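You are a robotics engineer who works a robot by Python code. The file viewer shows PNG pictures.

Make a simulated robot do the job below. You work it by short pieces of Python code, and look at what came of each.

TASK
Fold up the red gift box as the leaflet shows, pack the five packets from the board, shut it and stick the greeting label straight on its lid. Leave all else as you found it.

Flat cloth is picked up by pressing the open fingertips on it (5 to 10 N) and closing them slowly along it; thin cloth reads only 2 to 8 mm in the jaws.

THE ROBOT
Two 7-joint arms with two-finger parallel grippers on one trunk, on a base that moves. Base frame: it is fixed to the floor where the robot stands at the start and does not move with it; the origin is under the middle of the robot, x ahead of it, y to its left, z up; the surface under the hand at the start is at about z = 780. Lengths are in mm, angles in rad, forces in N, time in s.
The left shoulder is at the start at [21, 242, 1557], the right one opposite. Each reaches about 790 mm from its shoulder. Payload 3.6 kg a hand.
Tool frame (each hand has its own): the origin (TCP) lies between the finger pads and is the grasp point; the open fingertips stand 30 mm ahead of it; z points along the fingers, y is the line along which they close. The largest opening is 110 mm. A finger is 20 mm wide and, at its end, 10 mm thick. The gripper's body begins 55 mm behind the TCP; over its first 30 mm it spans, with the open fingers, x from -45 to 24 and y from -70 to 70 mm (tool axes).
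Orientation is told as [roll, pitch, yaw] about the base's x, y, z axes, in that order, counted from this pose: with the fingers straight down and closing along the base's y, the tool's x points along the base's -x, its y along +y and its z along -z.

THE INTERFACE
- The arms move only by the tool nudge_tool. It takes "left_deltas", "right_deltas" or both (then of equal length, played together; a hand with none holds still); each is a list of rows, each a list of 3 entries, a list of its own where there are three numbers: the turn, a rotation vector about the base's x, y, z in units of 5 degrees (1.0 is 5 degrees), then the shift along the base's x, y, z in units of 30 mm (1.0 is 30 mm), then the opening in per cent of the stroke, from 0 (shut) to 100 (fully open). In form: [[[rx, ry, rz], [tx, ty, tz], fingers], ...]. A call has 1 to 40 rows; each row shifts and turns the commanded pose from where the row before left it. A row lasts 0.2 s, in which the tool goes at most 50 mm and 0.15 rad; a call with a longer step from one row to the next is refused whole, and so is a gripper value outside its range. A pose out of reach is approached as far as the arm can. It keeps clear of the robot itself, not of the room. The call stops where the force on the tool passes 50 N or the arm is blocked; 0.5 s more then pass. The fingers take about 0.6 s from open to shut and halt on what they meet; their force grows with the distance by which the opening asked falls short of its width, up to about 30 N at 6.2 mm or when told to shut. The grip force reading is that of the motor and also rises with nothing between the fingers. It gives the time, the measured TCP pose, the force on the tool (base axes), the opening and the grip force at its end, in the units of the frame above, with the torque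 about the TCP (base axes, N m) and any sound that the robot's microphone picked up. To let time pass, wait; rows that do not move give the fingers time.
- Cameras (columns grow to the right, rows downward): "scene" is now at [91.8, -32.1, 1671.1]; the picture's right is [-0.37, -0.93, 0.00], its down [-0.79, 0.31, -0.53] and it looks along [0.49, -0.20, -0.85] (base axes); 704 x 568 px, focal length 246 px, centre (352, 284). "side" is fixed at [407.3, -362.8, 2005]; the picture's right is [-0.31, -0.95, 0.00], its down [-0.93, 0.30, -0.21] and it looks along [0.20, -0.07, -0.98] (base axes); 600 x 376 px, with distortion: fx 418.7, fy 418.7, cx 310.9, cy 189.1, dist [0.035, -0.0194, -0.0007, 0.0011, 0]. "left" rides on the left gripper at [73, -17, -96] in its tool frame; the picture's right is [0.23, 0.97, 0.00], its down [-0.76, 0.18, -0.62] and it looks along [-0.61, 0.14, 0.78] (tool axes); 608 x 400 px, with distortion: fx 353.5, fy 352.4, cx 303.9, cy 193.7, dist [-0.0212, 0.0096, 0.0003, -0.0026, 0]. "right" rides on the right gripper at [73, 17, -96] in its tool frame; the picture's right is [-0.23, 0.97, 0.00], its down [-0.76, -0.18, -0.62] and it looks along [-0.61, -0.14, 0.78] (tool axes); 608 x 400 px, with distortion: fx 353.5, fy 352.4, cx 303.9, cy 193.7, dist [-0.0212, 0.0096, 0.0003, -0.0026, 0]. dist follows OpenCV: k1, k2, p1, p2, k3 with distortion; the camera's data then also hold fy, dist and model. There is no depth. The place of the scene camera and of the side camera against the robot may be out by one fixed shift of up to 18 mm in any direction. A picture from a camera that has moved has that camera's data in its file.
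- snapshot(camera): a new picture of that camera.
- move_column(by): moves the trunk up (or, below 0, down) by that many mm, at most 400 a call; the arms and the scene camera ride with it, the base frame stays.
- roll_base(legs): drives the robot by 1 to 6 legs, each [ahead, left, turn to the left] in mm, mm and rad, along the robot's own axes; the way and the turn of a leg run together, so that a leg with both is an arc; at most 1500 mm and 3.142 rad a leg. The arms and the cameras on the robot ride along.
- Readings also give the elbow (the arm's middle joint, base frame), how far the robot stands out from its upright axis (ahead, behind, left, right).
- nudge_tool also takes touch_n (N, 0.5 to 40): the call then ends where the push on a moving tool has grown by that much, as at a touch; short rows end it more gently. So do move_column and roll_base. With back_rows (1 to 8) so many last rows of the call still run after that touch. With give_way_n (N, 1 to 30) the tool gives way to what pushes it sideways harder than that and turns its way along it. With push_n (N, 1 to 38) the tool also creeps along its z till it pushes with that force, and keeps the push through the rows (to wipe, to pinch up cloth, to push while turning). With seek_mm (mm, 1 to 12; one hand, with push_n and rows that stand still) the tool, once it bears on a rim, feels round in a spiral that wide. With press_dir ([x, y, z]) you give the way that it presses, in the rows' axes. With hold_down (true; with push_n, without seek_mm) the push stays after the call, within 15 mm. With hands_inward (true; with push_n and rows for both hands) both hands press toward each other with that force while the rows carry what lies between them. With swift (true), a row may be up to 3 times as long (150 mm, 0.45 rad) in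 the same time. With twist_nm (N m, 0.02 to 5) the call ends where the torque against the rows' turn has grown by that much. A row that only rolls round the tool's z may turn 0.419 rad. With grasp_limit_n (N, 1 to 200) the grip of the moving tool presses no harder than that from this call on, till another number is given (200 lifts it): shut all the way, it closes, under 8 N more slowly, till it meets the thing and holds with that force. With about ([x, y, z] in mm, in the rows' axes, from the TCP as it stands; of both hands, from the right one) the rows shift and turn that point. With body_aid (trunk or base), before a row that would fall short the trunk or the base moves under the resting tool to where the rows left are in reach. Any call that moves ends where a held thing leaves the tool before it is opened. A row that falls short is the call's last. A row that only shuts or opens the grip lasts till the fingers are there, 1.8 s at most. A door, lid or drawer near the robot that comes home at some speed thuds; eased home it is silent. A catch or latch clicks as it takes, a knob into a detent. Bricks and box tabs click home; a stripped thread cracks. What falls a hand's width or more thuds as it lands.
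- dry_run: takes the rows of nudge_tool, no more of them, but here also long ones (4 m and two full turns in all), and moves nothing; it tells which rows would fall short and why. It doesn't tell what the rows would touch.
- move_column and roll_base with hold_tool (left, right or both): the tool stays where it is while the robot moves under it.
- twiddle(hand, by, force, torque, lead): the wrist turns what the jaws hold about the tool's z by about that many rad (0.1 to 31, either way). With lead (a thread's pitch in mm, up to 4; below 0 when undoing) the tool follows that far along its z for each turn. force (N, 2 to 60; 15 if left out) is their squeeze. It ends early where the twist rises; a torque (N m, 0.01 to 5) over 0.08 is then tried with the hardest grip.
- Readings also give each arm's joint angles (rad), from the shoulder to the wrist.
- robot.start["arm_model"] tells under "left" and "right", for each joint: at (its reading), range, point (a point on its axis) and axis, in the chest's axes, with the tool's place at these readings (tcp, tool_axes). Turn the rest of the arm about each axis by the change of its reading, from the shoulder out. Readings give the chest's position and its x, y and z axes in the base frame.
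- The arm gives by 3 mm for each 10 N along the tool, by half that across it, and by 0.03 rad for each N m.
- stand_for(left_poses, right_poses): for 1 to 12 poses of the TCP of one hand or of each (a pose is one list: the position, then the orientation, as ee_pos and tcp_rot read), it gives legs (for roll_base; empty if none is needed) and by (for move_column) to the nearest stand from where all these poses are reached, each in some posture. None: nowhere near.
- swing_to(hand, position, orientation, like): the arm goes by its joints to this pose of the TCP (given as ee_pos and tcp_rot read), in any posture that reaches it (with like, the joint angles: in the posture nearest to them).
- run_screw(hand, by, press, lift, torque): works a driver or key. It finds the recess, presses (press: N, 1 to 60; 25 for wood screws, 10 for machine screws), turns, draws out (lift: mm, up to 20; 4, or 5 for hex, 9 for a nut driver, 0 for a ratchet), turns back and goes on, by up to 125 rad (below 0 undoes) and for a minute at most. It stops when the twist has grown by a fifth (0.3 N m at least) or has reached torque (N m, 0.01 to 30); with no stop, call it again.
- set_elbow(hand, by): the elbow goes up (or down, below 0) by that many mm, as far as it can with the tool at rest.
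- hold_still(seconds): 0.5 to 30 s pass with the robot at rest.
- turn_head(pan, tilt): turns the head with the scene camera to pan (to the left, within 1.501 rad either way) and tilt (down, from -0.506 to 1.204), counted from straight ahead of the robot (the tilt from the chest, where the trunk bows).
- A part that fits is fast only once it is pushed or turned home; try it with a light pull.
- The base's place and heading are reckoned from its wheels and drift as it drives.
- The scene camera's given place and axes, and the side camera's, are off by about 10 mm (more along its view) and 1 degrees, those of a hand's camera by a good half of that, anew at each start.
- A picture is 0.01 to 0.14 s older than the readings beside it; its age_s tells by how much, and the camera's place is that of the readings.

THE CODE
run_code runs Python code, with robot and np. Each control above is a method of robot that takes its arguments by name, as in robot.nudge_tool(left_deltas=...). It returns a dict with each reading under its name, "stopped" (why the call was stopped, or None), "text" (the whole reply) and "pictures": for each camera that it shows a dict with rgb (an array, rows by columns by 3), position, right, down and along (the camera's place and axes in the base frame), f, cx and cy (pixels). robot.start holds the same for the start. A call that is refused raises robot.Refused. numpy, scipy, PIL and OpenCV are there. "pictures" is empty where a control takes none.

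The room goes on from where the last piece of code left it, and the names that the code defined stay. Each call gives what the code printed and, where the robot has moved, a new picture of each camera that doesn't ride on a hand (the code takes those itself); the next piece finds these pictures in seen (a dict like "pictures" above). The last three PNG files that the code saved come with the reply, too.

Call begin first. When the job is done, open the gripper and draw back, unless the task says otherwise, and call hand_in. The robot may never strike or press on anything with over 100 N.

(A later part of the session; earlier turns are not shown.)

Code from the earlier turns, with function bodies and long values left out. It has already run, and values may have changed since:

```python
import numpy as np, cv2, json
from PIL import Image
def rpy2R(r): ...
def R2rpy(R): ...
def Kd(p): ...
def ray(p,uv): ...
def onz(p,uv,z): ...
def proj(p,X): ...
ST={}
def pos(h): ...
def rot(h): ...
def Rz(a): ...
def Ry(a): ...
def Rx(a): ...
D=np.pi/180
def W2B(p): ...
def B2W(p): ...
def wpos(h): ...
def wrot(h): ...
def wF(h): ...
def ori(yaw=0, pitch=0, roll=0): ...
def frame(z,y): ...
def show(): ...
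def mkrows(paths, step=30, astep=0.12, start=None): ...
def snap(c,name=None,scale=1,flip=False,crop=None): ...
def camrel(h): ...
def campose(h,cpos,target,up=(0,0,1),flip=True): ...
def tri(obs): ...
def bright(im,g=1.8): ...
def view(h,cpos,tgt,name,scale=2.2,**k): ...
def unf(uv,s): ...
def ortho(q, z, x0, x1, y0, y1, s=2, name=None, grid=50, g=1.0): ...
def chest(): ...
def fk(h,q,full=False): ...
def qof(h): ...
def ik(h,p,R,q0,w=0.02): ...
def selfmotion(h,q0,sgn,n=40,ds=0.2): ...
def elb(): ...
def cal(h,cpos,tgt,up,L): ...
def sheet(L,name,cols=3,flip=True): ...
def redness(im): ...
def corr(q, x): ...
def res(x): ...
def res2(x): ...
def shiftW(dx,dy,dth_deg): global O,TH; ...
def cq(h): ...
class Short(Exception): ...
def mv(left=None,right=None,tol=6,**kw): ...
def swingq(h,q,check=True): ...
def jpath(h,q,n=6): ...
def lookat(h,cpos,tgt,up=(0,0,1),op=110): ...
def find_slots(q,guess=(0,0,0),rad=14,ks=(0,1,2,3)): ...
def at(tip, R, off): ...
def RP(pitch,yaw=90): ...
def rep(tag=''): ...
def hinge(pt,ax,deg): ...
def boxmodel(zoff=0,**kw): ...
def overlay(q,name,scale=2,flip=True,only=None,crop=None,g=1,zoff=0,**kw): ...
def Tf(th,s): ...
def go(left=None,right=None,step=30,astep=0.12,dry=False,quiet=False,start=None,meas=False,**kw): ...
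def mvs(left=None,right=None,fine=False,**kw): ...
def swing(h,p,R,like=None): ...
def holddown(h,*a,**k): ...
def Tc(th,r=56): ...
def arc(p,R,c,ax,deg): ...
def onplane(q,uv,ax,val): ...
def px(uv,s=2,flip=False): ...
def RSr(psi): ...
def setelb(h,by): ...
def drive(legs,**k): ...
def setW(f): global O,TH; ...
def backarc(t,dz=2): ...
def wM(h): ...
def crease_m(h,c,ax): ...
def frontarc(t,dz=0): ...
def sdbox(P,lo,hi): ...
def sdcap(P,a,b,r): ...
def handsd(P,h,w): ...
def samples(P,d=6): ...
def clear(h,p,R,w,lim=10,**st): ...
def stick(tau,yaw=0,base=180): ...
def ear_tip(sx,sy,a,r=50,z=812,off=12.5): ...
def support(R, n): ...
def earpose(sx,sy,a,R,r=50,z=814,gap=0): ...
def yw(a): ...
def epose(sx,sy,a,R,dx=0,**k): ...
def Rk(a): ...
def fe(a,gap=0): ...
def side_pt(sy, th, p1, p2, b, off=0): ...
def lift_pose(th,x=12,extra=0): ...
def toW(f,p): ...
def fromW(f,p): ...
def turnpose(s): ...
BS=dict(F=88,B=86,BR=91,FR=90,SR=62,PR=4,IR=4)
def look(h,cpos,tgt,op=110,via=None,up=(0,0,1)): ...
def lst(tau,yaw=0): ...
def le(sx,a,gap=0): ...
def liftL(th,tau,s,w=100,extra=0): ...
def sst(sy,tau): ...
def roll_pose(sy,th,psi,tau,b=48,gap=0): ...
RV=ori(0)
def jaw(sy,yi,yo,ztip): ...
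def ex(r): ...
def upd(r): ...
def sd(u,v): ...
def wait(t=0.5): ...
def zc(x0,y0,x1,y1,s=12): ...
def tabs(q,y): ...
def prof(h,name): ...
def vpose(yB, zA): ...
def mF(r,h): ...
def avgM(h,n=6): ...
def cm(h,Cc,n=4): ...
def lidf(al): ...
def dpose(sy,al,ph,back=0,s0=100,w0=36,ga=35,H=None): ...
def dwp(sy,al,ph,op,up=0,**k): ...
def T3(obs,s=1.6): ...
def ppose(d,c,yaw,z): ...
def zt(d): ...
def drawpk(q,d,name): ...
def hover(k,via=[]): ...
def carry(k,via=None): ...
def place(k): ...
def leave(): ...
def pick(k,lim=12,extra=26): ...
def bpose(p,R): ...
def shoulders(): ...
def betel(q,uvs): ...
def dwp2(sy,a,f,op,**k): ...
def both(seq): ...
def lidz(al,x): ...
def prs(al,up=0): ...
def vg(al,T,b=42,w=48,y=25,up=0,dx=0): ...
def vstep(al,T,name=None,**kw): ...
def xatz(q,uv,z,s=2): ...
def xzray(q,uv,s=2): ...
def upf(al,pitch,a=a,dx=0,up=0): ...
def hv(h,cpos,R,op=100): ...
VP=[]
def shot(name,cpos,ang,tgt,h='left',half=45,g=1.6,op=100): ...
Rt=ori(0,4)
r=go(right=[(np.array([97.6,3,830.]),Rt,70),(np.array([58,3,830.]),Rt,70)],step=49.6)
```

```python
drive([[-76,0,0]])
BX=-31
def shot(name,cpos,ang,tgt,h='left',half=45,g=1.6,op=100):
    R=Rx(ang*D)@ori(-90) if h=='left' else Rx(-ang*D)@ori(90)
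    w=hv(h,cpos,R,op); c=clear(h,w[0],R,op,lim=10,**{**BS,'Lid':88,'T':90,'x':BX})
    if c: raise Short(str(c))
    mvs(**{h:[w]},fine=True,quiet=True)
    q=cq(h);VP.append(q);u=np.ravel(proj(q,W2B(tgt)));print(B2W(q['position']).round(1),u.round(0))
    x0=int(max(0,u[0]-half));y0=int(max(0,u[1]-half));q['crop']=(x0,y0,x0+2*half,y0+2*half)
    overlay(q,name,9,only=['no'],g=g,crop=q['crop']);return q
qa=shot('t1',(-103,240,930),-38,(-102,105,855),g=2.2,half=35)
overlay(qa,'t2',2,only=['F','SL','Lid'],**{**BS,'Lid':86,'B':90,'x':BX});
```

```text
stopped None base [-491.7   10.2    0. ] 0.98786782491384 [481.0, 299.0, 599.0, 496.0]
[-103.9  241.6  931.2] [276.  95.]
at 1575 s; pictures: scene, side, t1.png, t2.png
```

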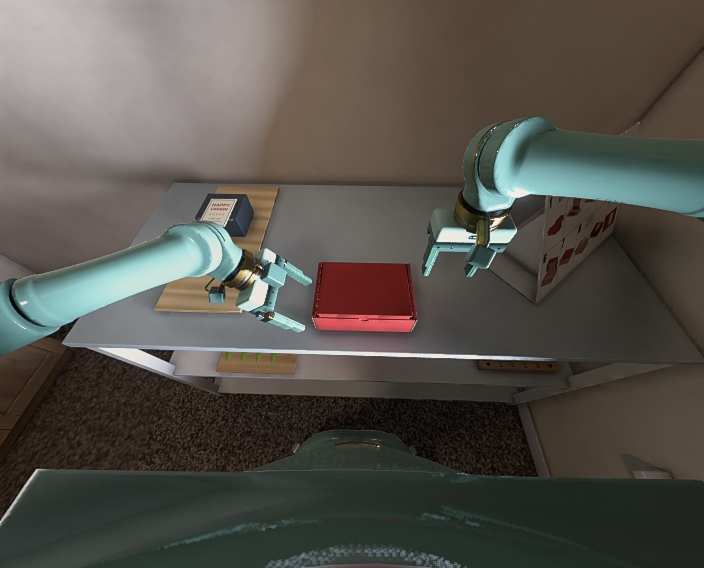

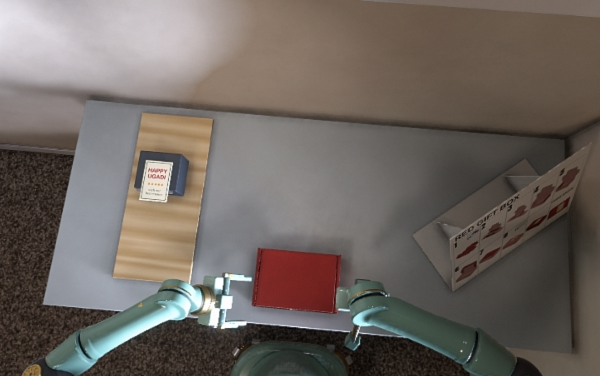

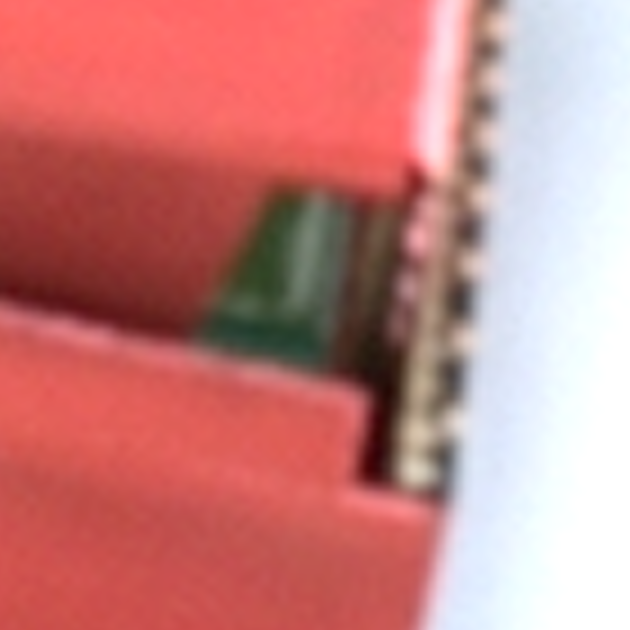

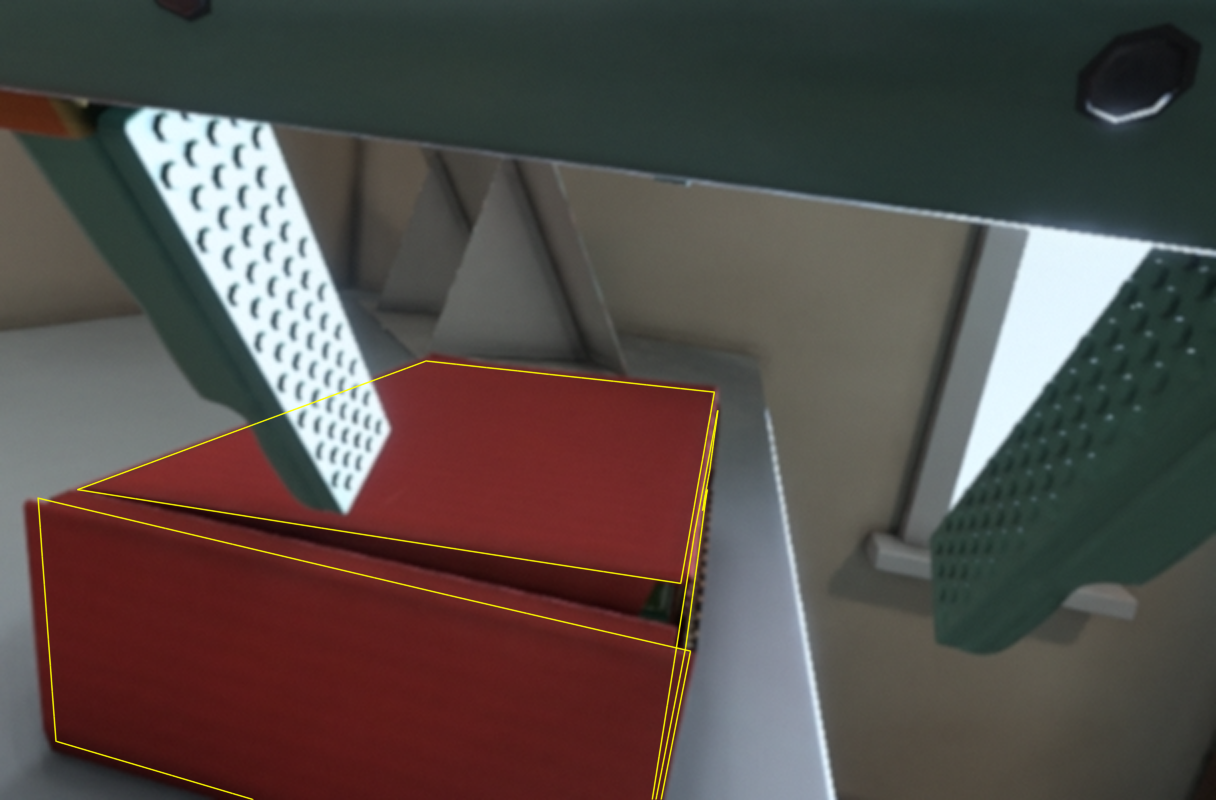

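```python
mvs(left=[(np.array([-80,215,905.]),Rx(-55*D)@ori(-90),100)],quiet=True)
mvs(right=[(np.array([-90,-60,960.]),RV,0),(np.array([-92,-10,897.]),RV,0)],fine=True,quiet=True)
for z in(893,891,889,887,885,883,881,879.5,878):
    mvs(right=[(np.array([-92,-10,z]),RV,0)],step=2,quiet=True);r=wait(.5);F=mF(r,'right');print(z,wpos('right').round(1),F)
    if F[2]>8: break
q=cq('left');overlay(q,'t2',2,only=['no']);
```

```text
893 [-93.4 -10.1 893.5] [-0.   0.  -0.4]
891 [-93.3  -7.4 892.5] [ 0.2 -0.3  0.3]
889 [-93.4  -7.6 892.2] [1.4 1.5 5.7]
887 [-93.6  -9.4 887.2] [0.2 0.  0.3]
885 [-93.7  -8.9 885.3] [-0.5 -0.3  1.2]
883 [-94.1  -8.7 884.7] [-1.1 -0.8  1.2]
881 [-94.  -10.  881.9] [ 0.9 -0.3  0.9]
879.5 [-93.3 -10.1 881.6] [-1.2 -0.6  1.5]
878 [-92.4  -8.6 879.1] [-0.5 -0.5  1.2]
at 1594 s; pictures: scene, side, t2.png
```

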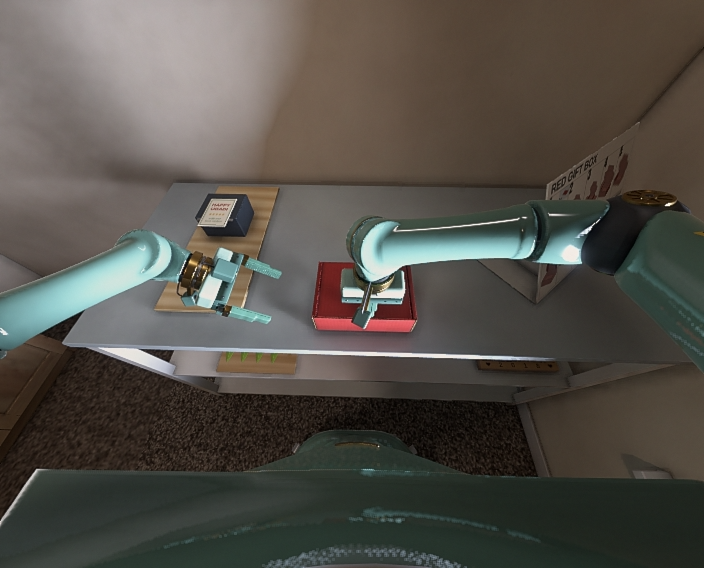

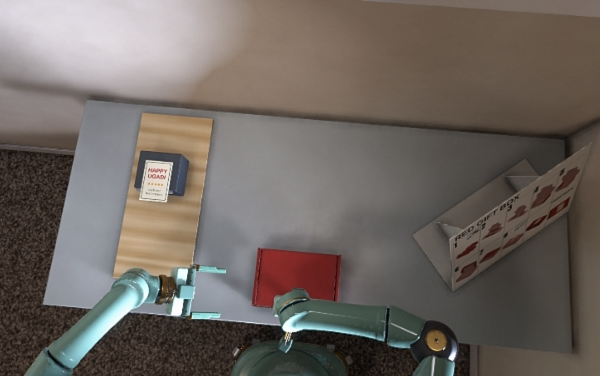

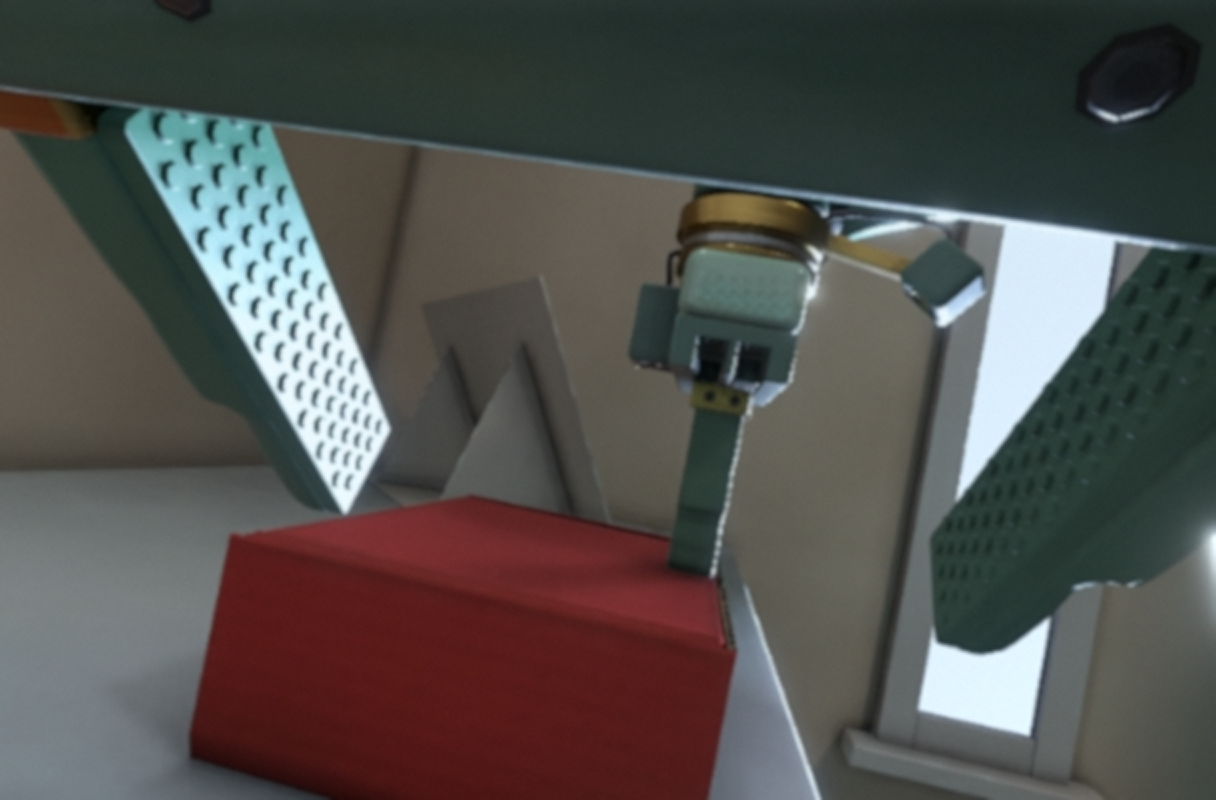

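```python
for z in(876.5,875,873.5):
    mvs(right=[(np.array([-92,-10,z]),RV,0)],step=2,quiet=True);r=wait(.5);F=mF(r,'right');print(z,wpos('right').round(1),F)
    if F[2]>4: break
q=cq('left');overlay(q,'t1',2,only=['no']);
mvs(right=[(np.array([-92,-10,890.]),RV,0),(np.array([-85,-20,950.]),RV,0),(np.array([-50,-200,1000.]),RV,0)],step=15,quiet=True)
wait(2)
q=cq('left');overlay(q,'t2',2,only=['no']);
qs=cq('scene'); overlay(qs,'t3',6,flip=False,only=['no'],crop=(290,240,440,350));
```

```text
876.5 [-94.2  -8.6 877. ] [ 0.8 -0.2  1. ]
875 [-93.6  -9.4 876.6] [-0.8 -0.6  2.7]
873.5 [-93.7  -9.3 876.5] [ 1.1 -1.   6.1]
at 1605 s; pictures: scene, side, t1.png, t2.png, t3.png
```

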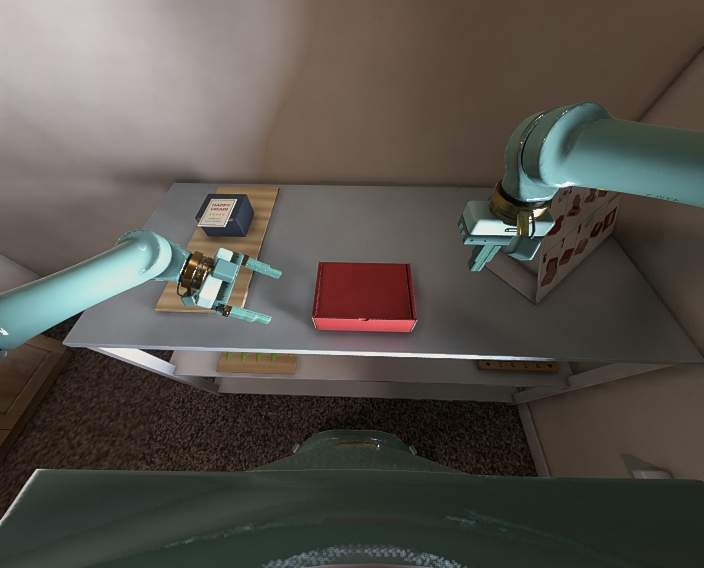

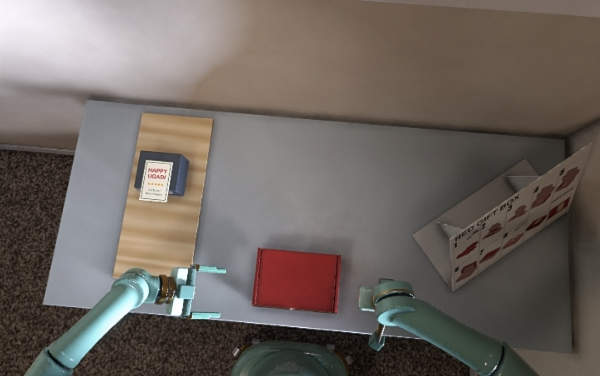

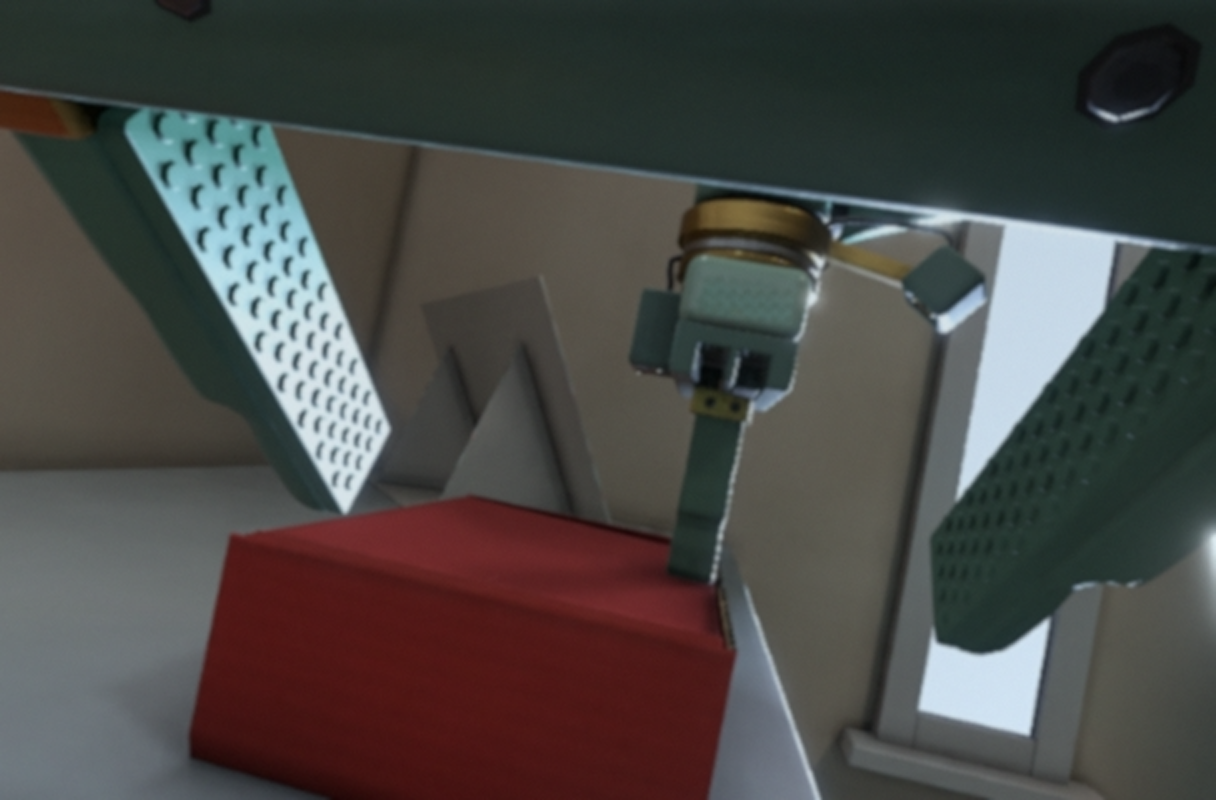

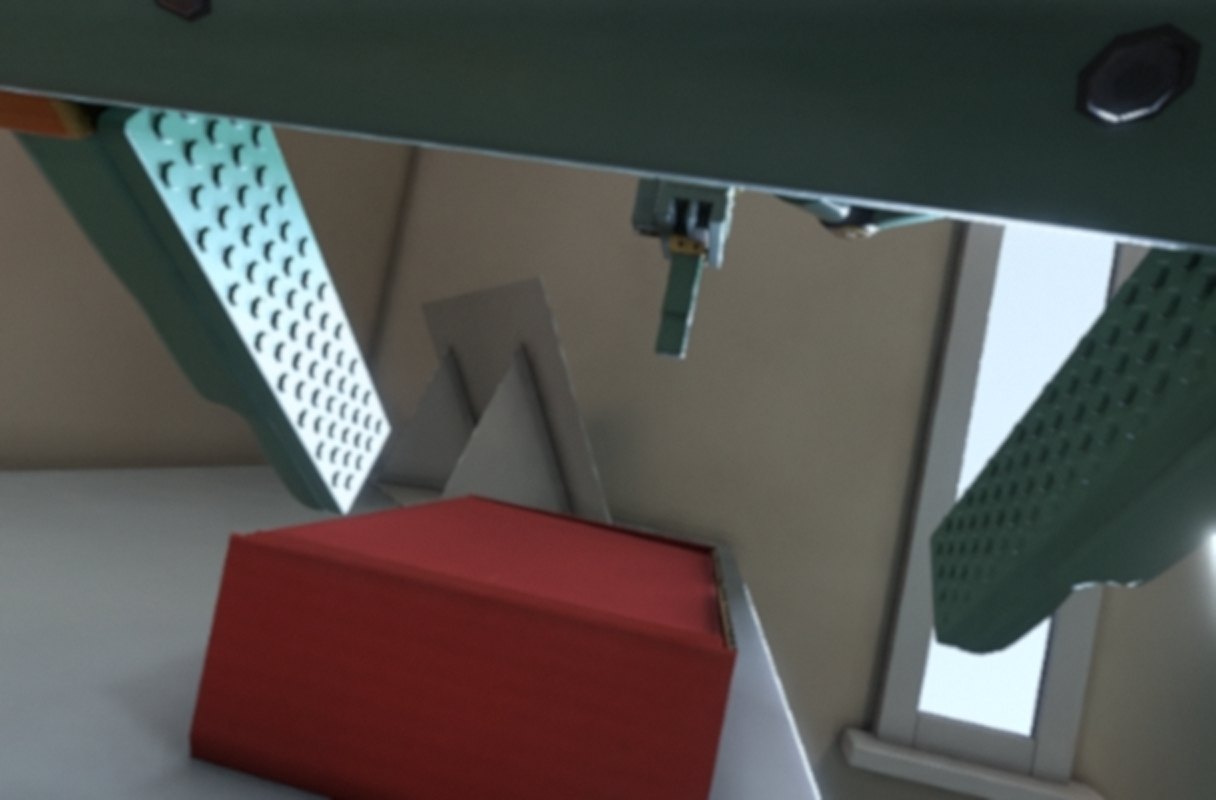

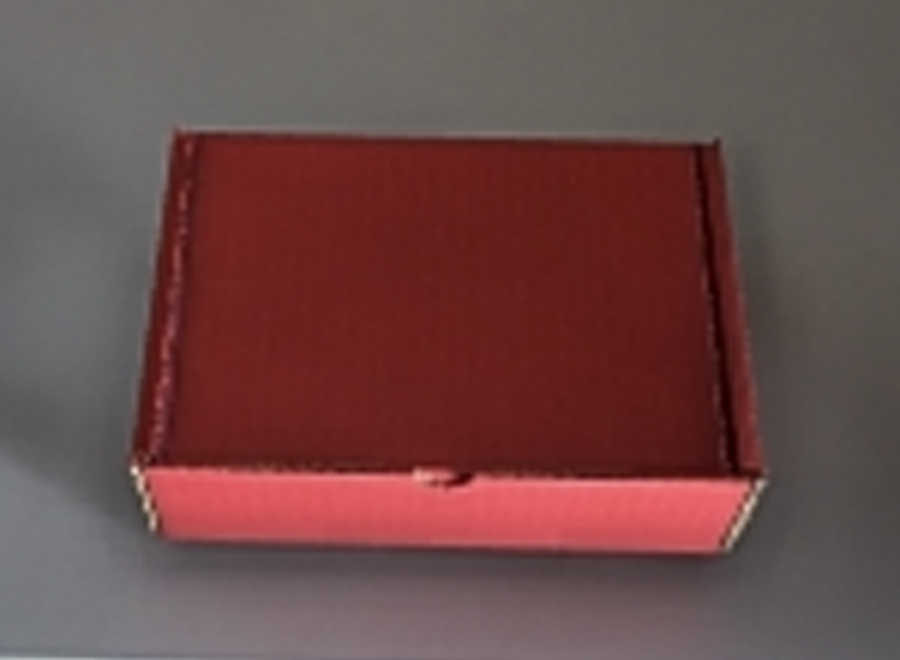

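```python
for n in('sp','sc','q1','q4','q5','qq','q5c','sd2'):
    v=globals()[n]; print(n,np.round(v['position']),v['rgb'].shape)
ims=[cv2.resize(globals()[n]['rgb'],(608,400)) for n in('sp','sc','q1','q4','q5','q5c')]
Image.fromarray(np.vstack([np.hstack(ims[:2]),np.hstack(ims[2:4]),np.hstack(ims[4:6])])).save('t1.png')
```

```text
sp [ 407. -363. 2005.] (376, 600, 3)
sc [ 140. -197. 1333.] (568, 704, 3)
q1 [ 263. -844. 1019.] (400, 608, 3)
q4 [ 394. -329. 1162.] (400, 608, 3)
q5 [ 218. -684.  847.] (400, 608, 3)
qq [ 438. -177. 1016.] (400, 608, 3)
q5c [ 225. -677.  843.] (400, 608, 3)
sd2 [ 407. -363. 2005.] (376, 600, 3)
at 1605 s; pictures: t1.png
```

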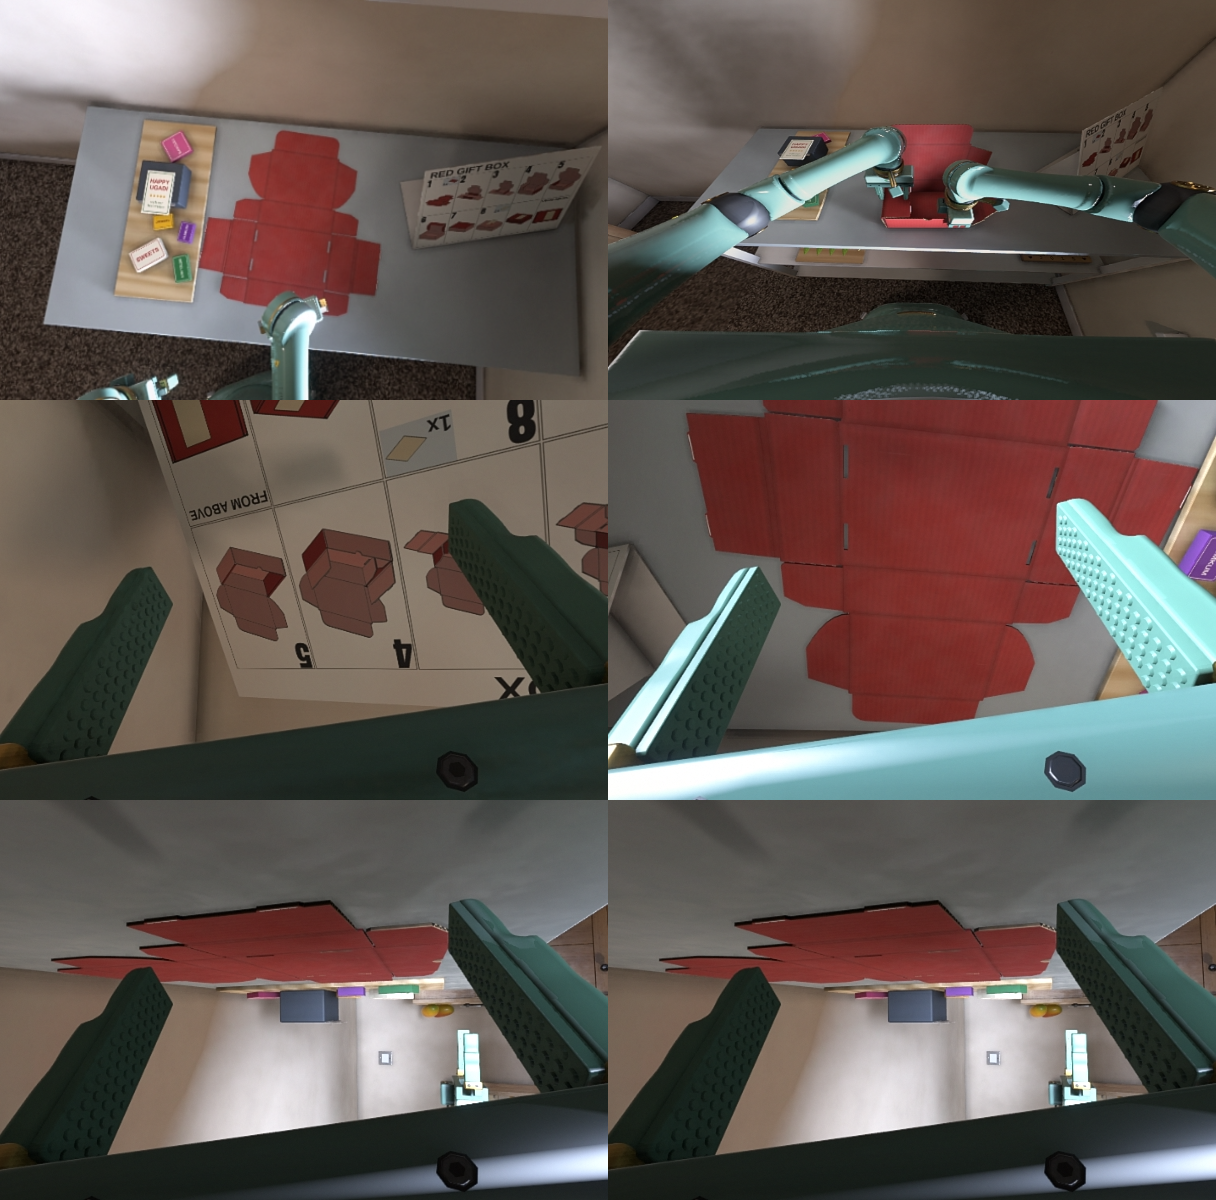

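```python
q0=robot.start['pictures']['side']; qn=cq('side')
def crop2(q,name,c=(380,110,600,310),s=5,g=1.3):
    im=cv2.resize(bright(q['rgb'],g),None,fx=s,fy=s,interpolation=cv2.INTER_CUBIC)[c[1]*s:c[3]*s,c[0]*s:c[2]*s]
    Image.fromarray(im).save(name+'.png')
crop2(q0,'t1');crop2(qn,'t2')
for nm,P in(('old',[(409,234),(550,215),(396,171)]),('new',[(452,291),(568,210),(413,235)])):
    print(nm,[B2W(onz(qn,uv,782)).round(0) for uv in P])
```

```text
old [array([ 136., -304.,  782.]), array([ 233., -708.,  782.]), array([ 322., -255.,  782.])]
new [array([ -13., -432.,  782.]), array([ 253., -760.,  782.]), array([ 134., -315.,  782.])]
at 1605 s; pictures: t1.png, t2.png
```

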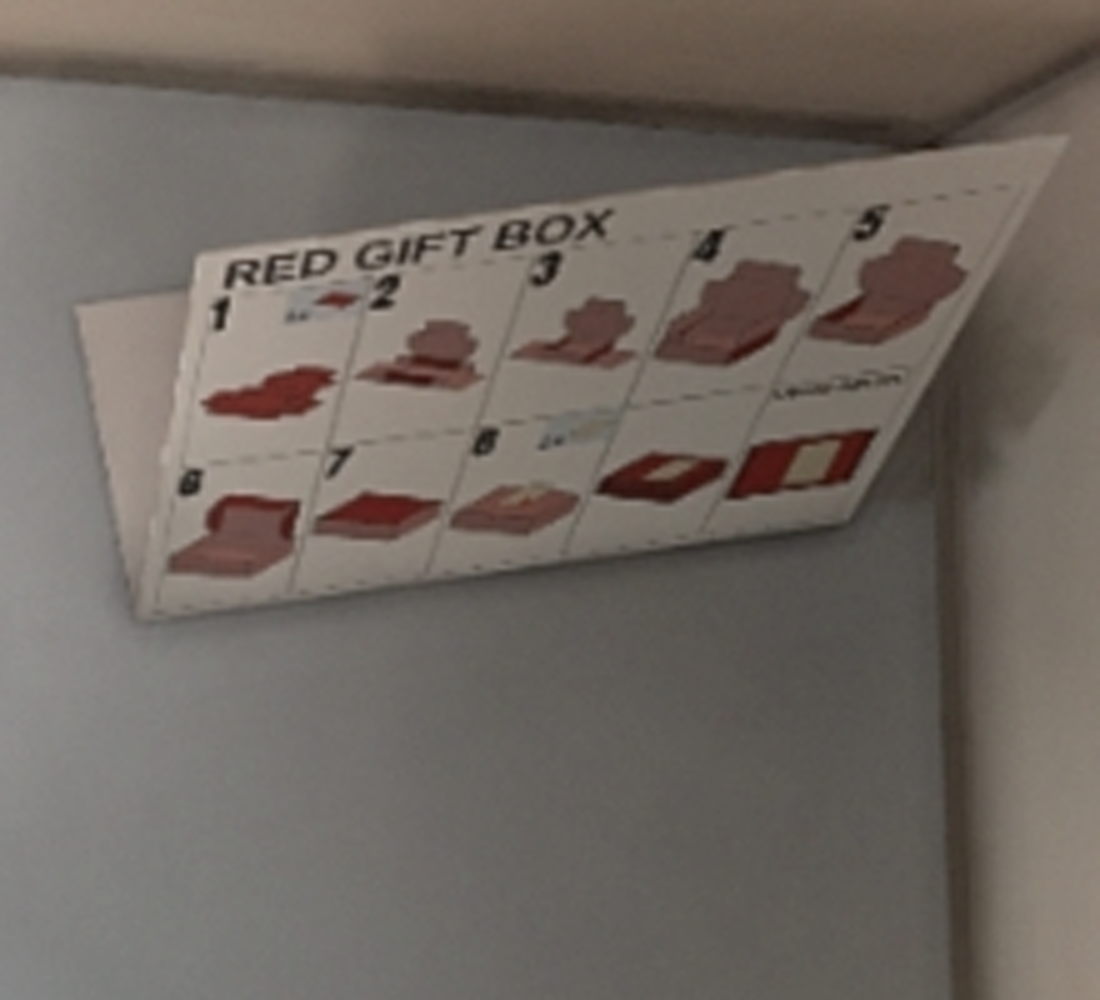

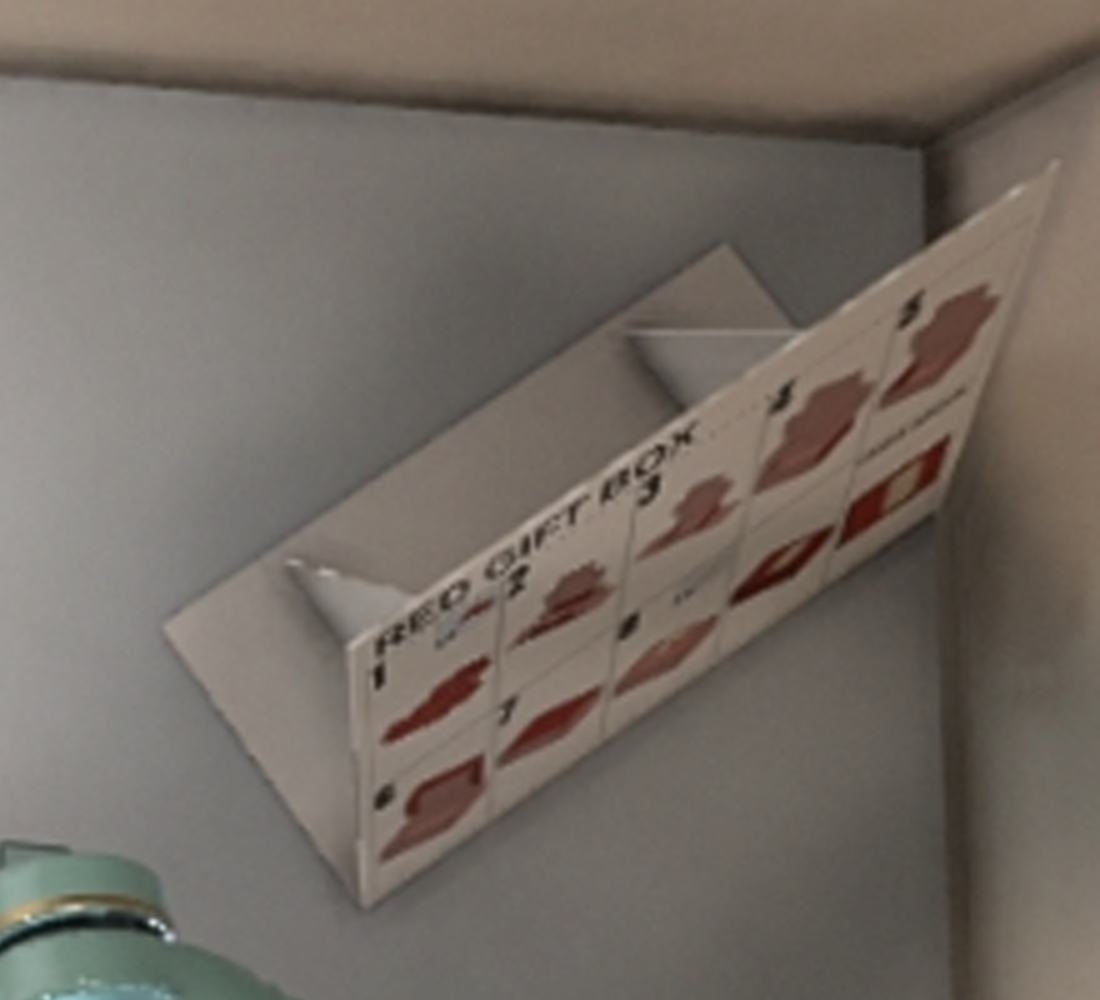

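```python
FL0=np.array([-13+3,-432-8,782.]);FR0=np.array([253+3,-760-8,782.]);BL0=np.array([134+3,-315-8,782.])
FL1=np.array([136+3,-304-8,782.]);FR1=np.array([233+3,-708-8,782.]);BL1=np.array([322+3,-255-8,782.])
a0=np.degrees(np.arctan2(*(BL0-FL0)[1::-1]));a1=np.degrees(np.arctan2(*(BL1-FL1)[1::-1]))
e0=np.degrees(np.arctan2(*(FR0-FL0)[1::-1]))+90;e1=np.degrees(np.arctan2(*(FR1-FL1)[1::-1]))+90
print(a0,a1,e0,e1)
Y0=38.9;Y1=13.9
Q=Rz((Y1-Y0)*D)[:2,:2]; PIV=np.r_[np.linalg.solve(np.eye(2)-Q,FL1[:2]-Q@FL0[:2]),782];print(PIV)
def spose(f,back=0,up=0):
    yw=Y0+(Y1-Y0)*f; FLf=PIV+Rz((yw-Y0)*D)@(FL0-PIV)
    b=Rz(yw*D)@[1,0,0]; e=Rz(yw*D)@[0,-1,0]
    R=ori(yw,-15); c=FLf+125*e+b*(14*np.tan(29*D)-back)+[0,0,14+up]
    return (at(c,R,[-10,0,30]),R,100)
for f in(0,.5,1): print(spose(f)[0])
mvs(left=[(np.array([-100,250,980.]),Rx(-30*D)@ori(-90),100)],right=[(np.array([-130,-250,1000.]),RV,100)],quiet=True)
drive([[76,0,0]])
mid=(np.array([-70,-420,930.]),ori(25,-15),100)
go(right=[mid,spose(0,35,50),spose(0,20),spose(0),spose(.5),spose(1)],dry=True,step=40)
```

```text
38.516926307102764 14.75872446075645 39.04120943675884 13.50109704969168
[ 353.2 -712.   782. ]
[  61.  -543.3  822.4]
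[ 104.4 -484.1  822.4]
[ 159.6 -435.7  822.4]
stopped None base [-414.3   10.2    0. ] 0.8159804863745928 [458.0, 316.0, 596.0, 581.0]
17 every row is in reach
at 1608 s; pictures: scene, side
```

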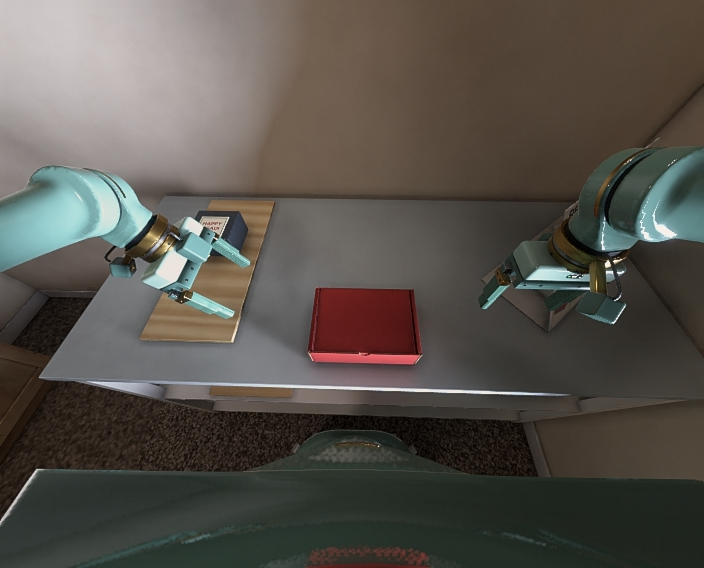

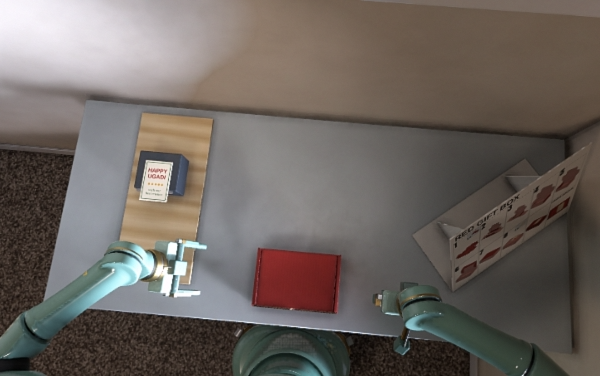

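```python
mvs(right=[mid],quiet=True);elb()
mvs(right=[spose(0,35,50),spose(0,22)],step=20,fine=True);elb()
q=cq('right');im=overlay(q,None,2,flip=False,only=['no'],g=1.3)
cv2.polylines(im,[np.int32((proj(q,np.array([W2B(x) for x in np.linspace(FL0,FR0,20)[1:11]]))+.5)*2)],False,(255,255,0),1)
Image.fromarray(np.ascontiguousarray(im[::-1,::-1])).save('t1.png')
```

```text
left [1.06, 1.21, -1.09, 2.1, 2.1, -1.42, -0.41] [-242.4  536.  1148.5]
right [1.39, 1.73, -1.68, 2.17, 1.65, -1.11, 0.38] [-363.1 -540.9 1223.6]
l [-24.4 252.3 978.7] rpy [ -0.  -29.8 -89.9] F [-0.1 -0.3 -0.1] M [-0.02, 0.02, 0.0] op 99.5 gf 0.1
r [  43.8 -556.5  821.6] rpy [ -0.2 -15.1  38.9] F [-0.2 -0.2 -0.3] M [0.04, 0.05, -0.02] op 100.5 gf 0.1
stopped None t 1615.3
left [1.04, 1.2, -1.09, 2.09, 2.09, -1.42, -0.42] [-241.1  538.4 1150.7]
right [1.2, 1.23, -1.67, 1.05, 2.25, -0.99, -0.78] [-230.9 -509.8 1158.4]
at 1615 s; pictures: scene, side, t1.png
```

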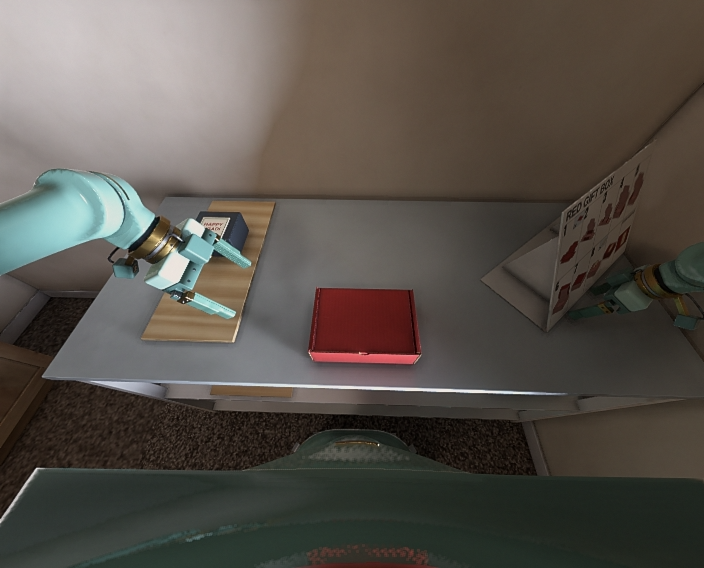

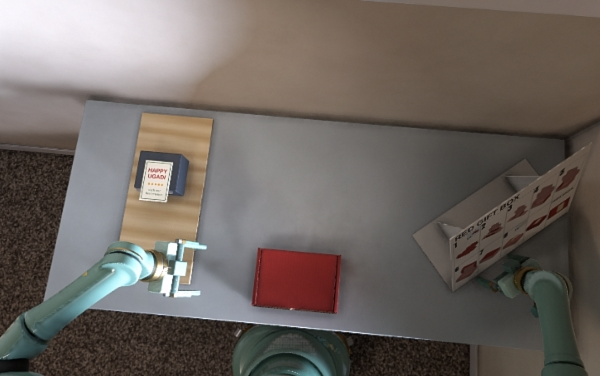

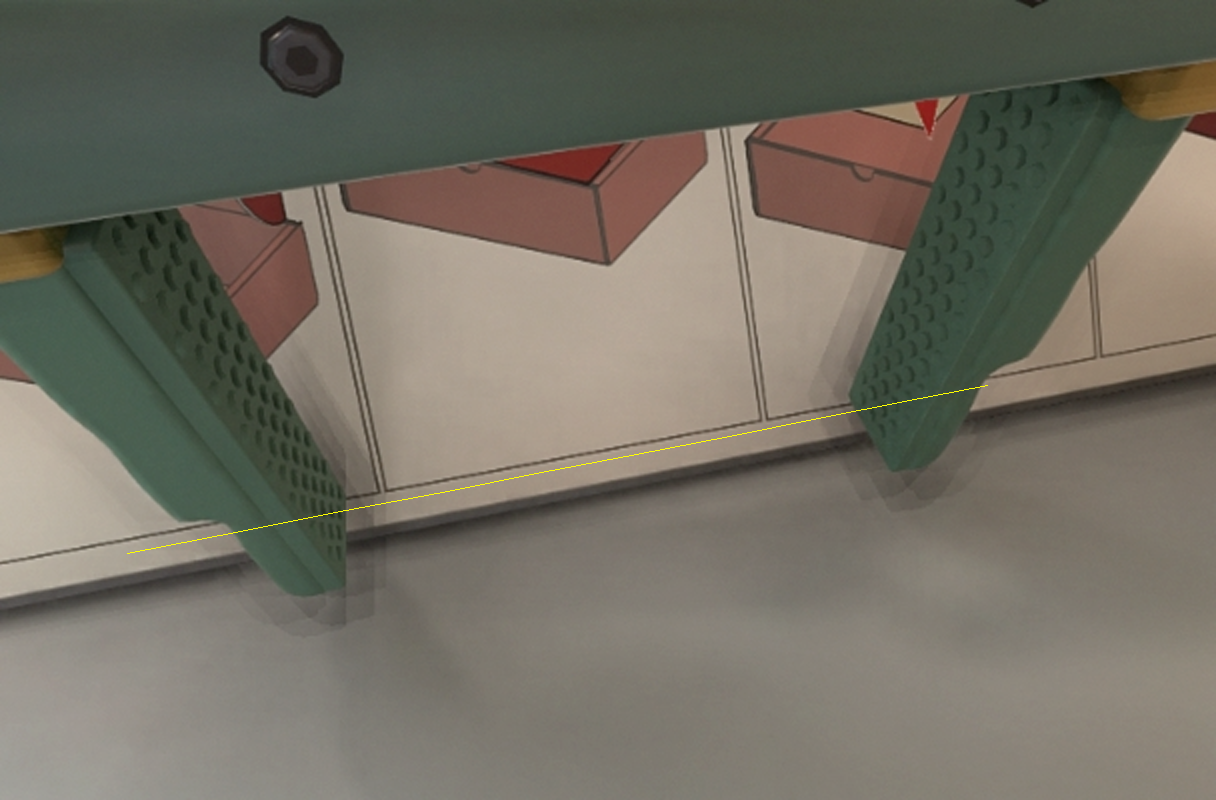

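```python
r=mvs(right=[spose(0,5)]+[spose(f,5) for f in(.1,.2,.3,.4,.5)],step=5,touch_n=12)
r=wait(.5);print(mF(r,'right'))
qn=cq('side');crop2(qn,'t2');elb()
```

```text
l [-24.5 252.4 978.8] rpy [ -0.  -29.8 -89.9] F [-0.6  0.5  0.2] M [-0.01, 0.01, -0.03] op 99.5 gf 0.1
r [  99.6 -488.3  824. ] rpy [  0.5 -14.8  26.4] F [-0.3 -0.5  1.4] M [0.07, -0.01, 0.02] op 100.3 gf 0.1
stopped None t 1620.0
[-0.5 -0.6  1.4]
left [1.04, 1.2, -1.09, 2.09, 2.09, -1.42, -0.42] [-241.1  538.4 1150.7]
right [1.29, 1.1, -1.73, 1.12, 2.04, -0.94, -0.27] [-192.1 -488.6 1154.8]
at 1621 s; pictures: scene, side, t2.png
```

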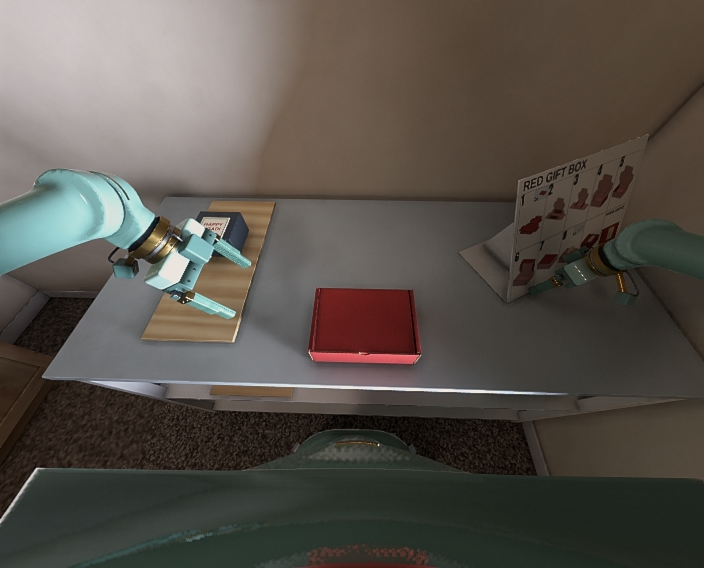

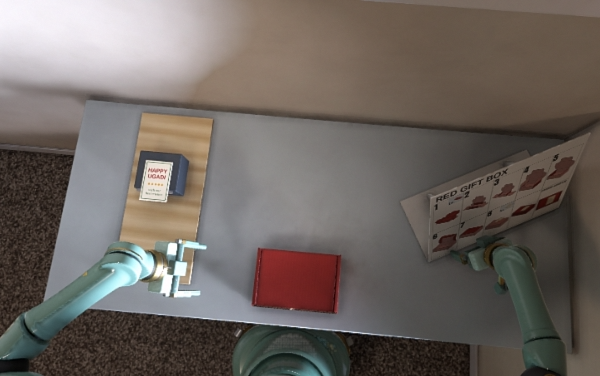

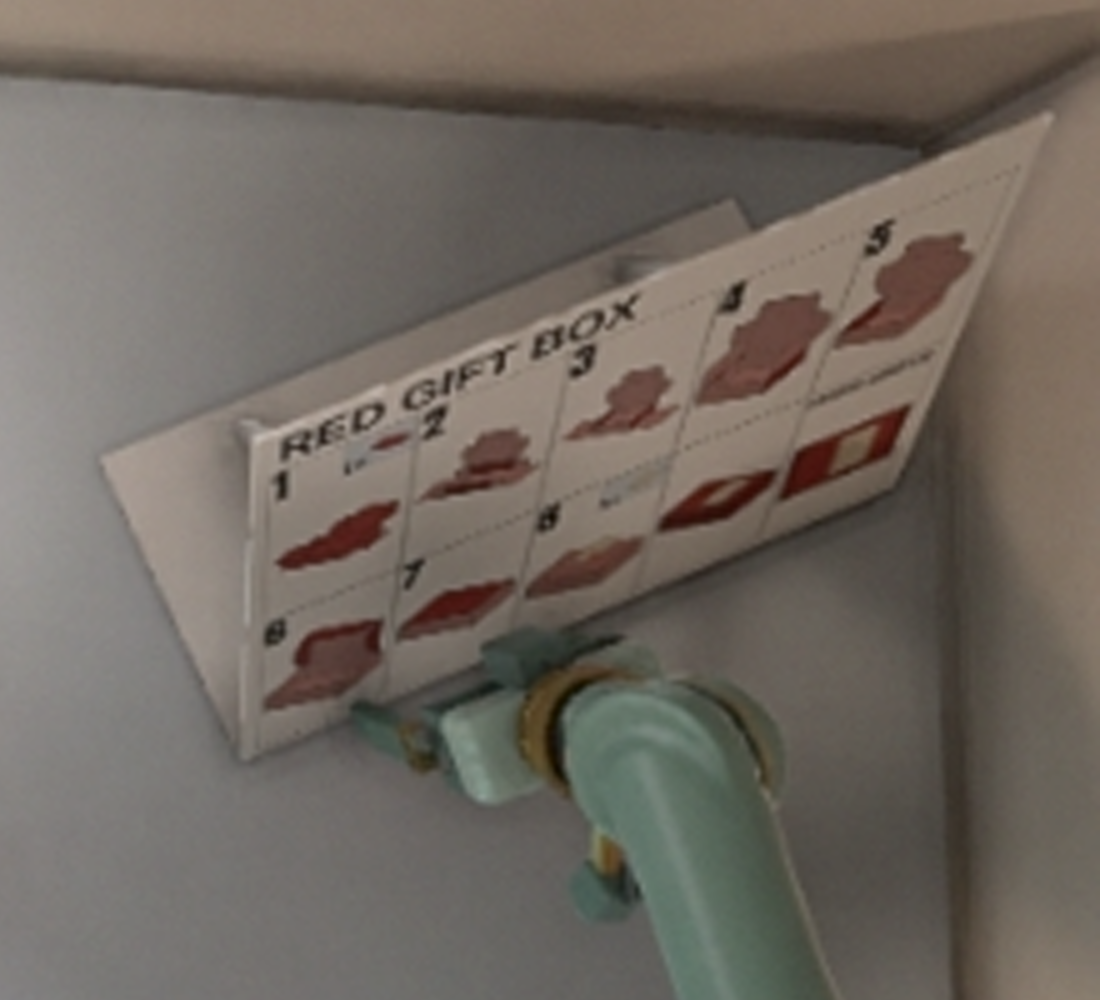

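```python
def sidept(u,v): return B2W(onz(qn,(380+u/5-.5,110+v/5-.5),782))+[3,-8,0]
print('now',sidept(245,762),sidept(895,492),sidept(100,458))
Qh=Rz((Y1-Y0)*.5*D);print('plan',[PIV+Qh@(x-PIV) for x in(FL0,FR0,BL0)])
print('orig',sidept(143,622),sidept(848,524),sidept(75,307))
r=mvs(right=[spose(f,5) for f in(.6,.7,.8,.9)],step=5,touch_n=12)
qn=cq('side');crop2(qn,'t2');elb()
```

```text
now [  64.3 -371.   782. ] [ 259.3 -740.7  782. ] [ 233.4 -279.   782. ]
plan [array([  57.5, -367.8,  782. ]), array([ 246.2, -745.6,  782. ]), array([ 226.3, -285.4,  782. ])]
orig [ 138.8 -309.1  782. ] [ 237.5 -713.4  782. ] [ 324.4 -259.   782. ]
l [-24.4 252.5 978.7] rpy [ -0.  -29.8 -89.9] F [ 0.2  0.8 -0.4] M [-0.01, 0.04, 0.03] op 99.5 gf 0.0
r [ 141.9 -446.4  824.3] rpy [  0.3 -15.2  16.5] F [-0.  -0.2  0. ] M [0.05, 0.03, -0.02] op 100.6 gf 0.1
stopped None t 1623.8
left [1.05, 1.2, -1.09, 2.09, 2.1, -1.42, -0.41] [-242.3  537.  1149.9]
right [1.38, 0.96, -1.83, 1.08, 1.96, -0.9, 0.04] [-158.2 -466.8 1154.7]
at 1624 s; pictures: scene, side, t2.png
```

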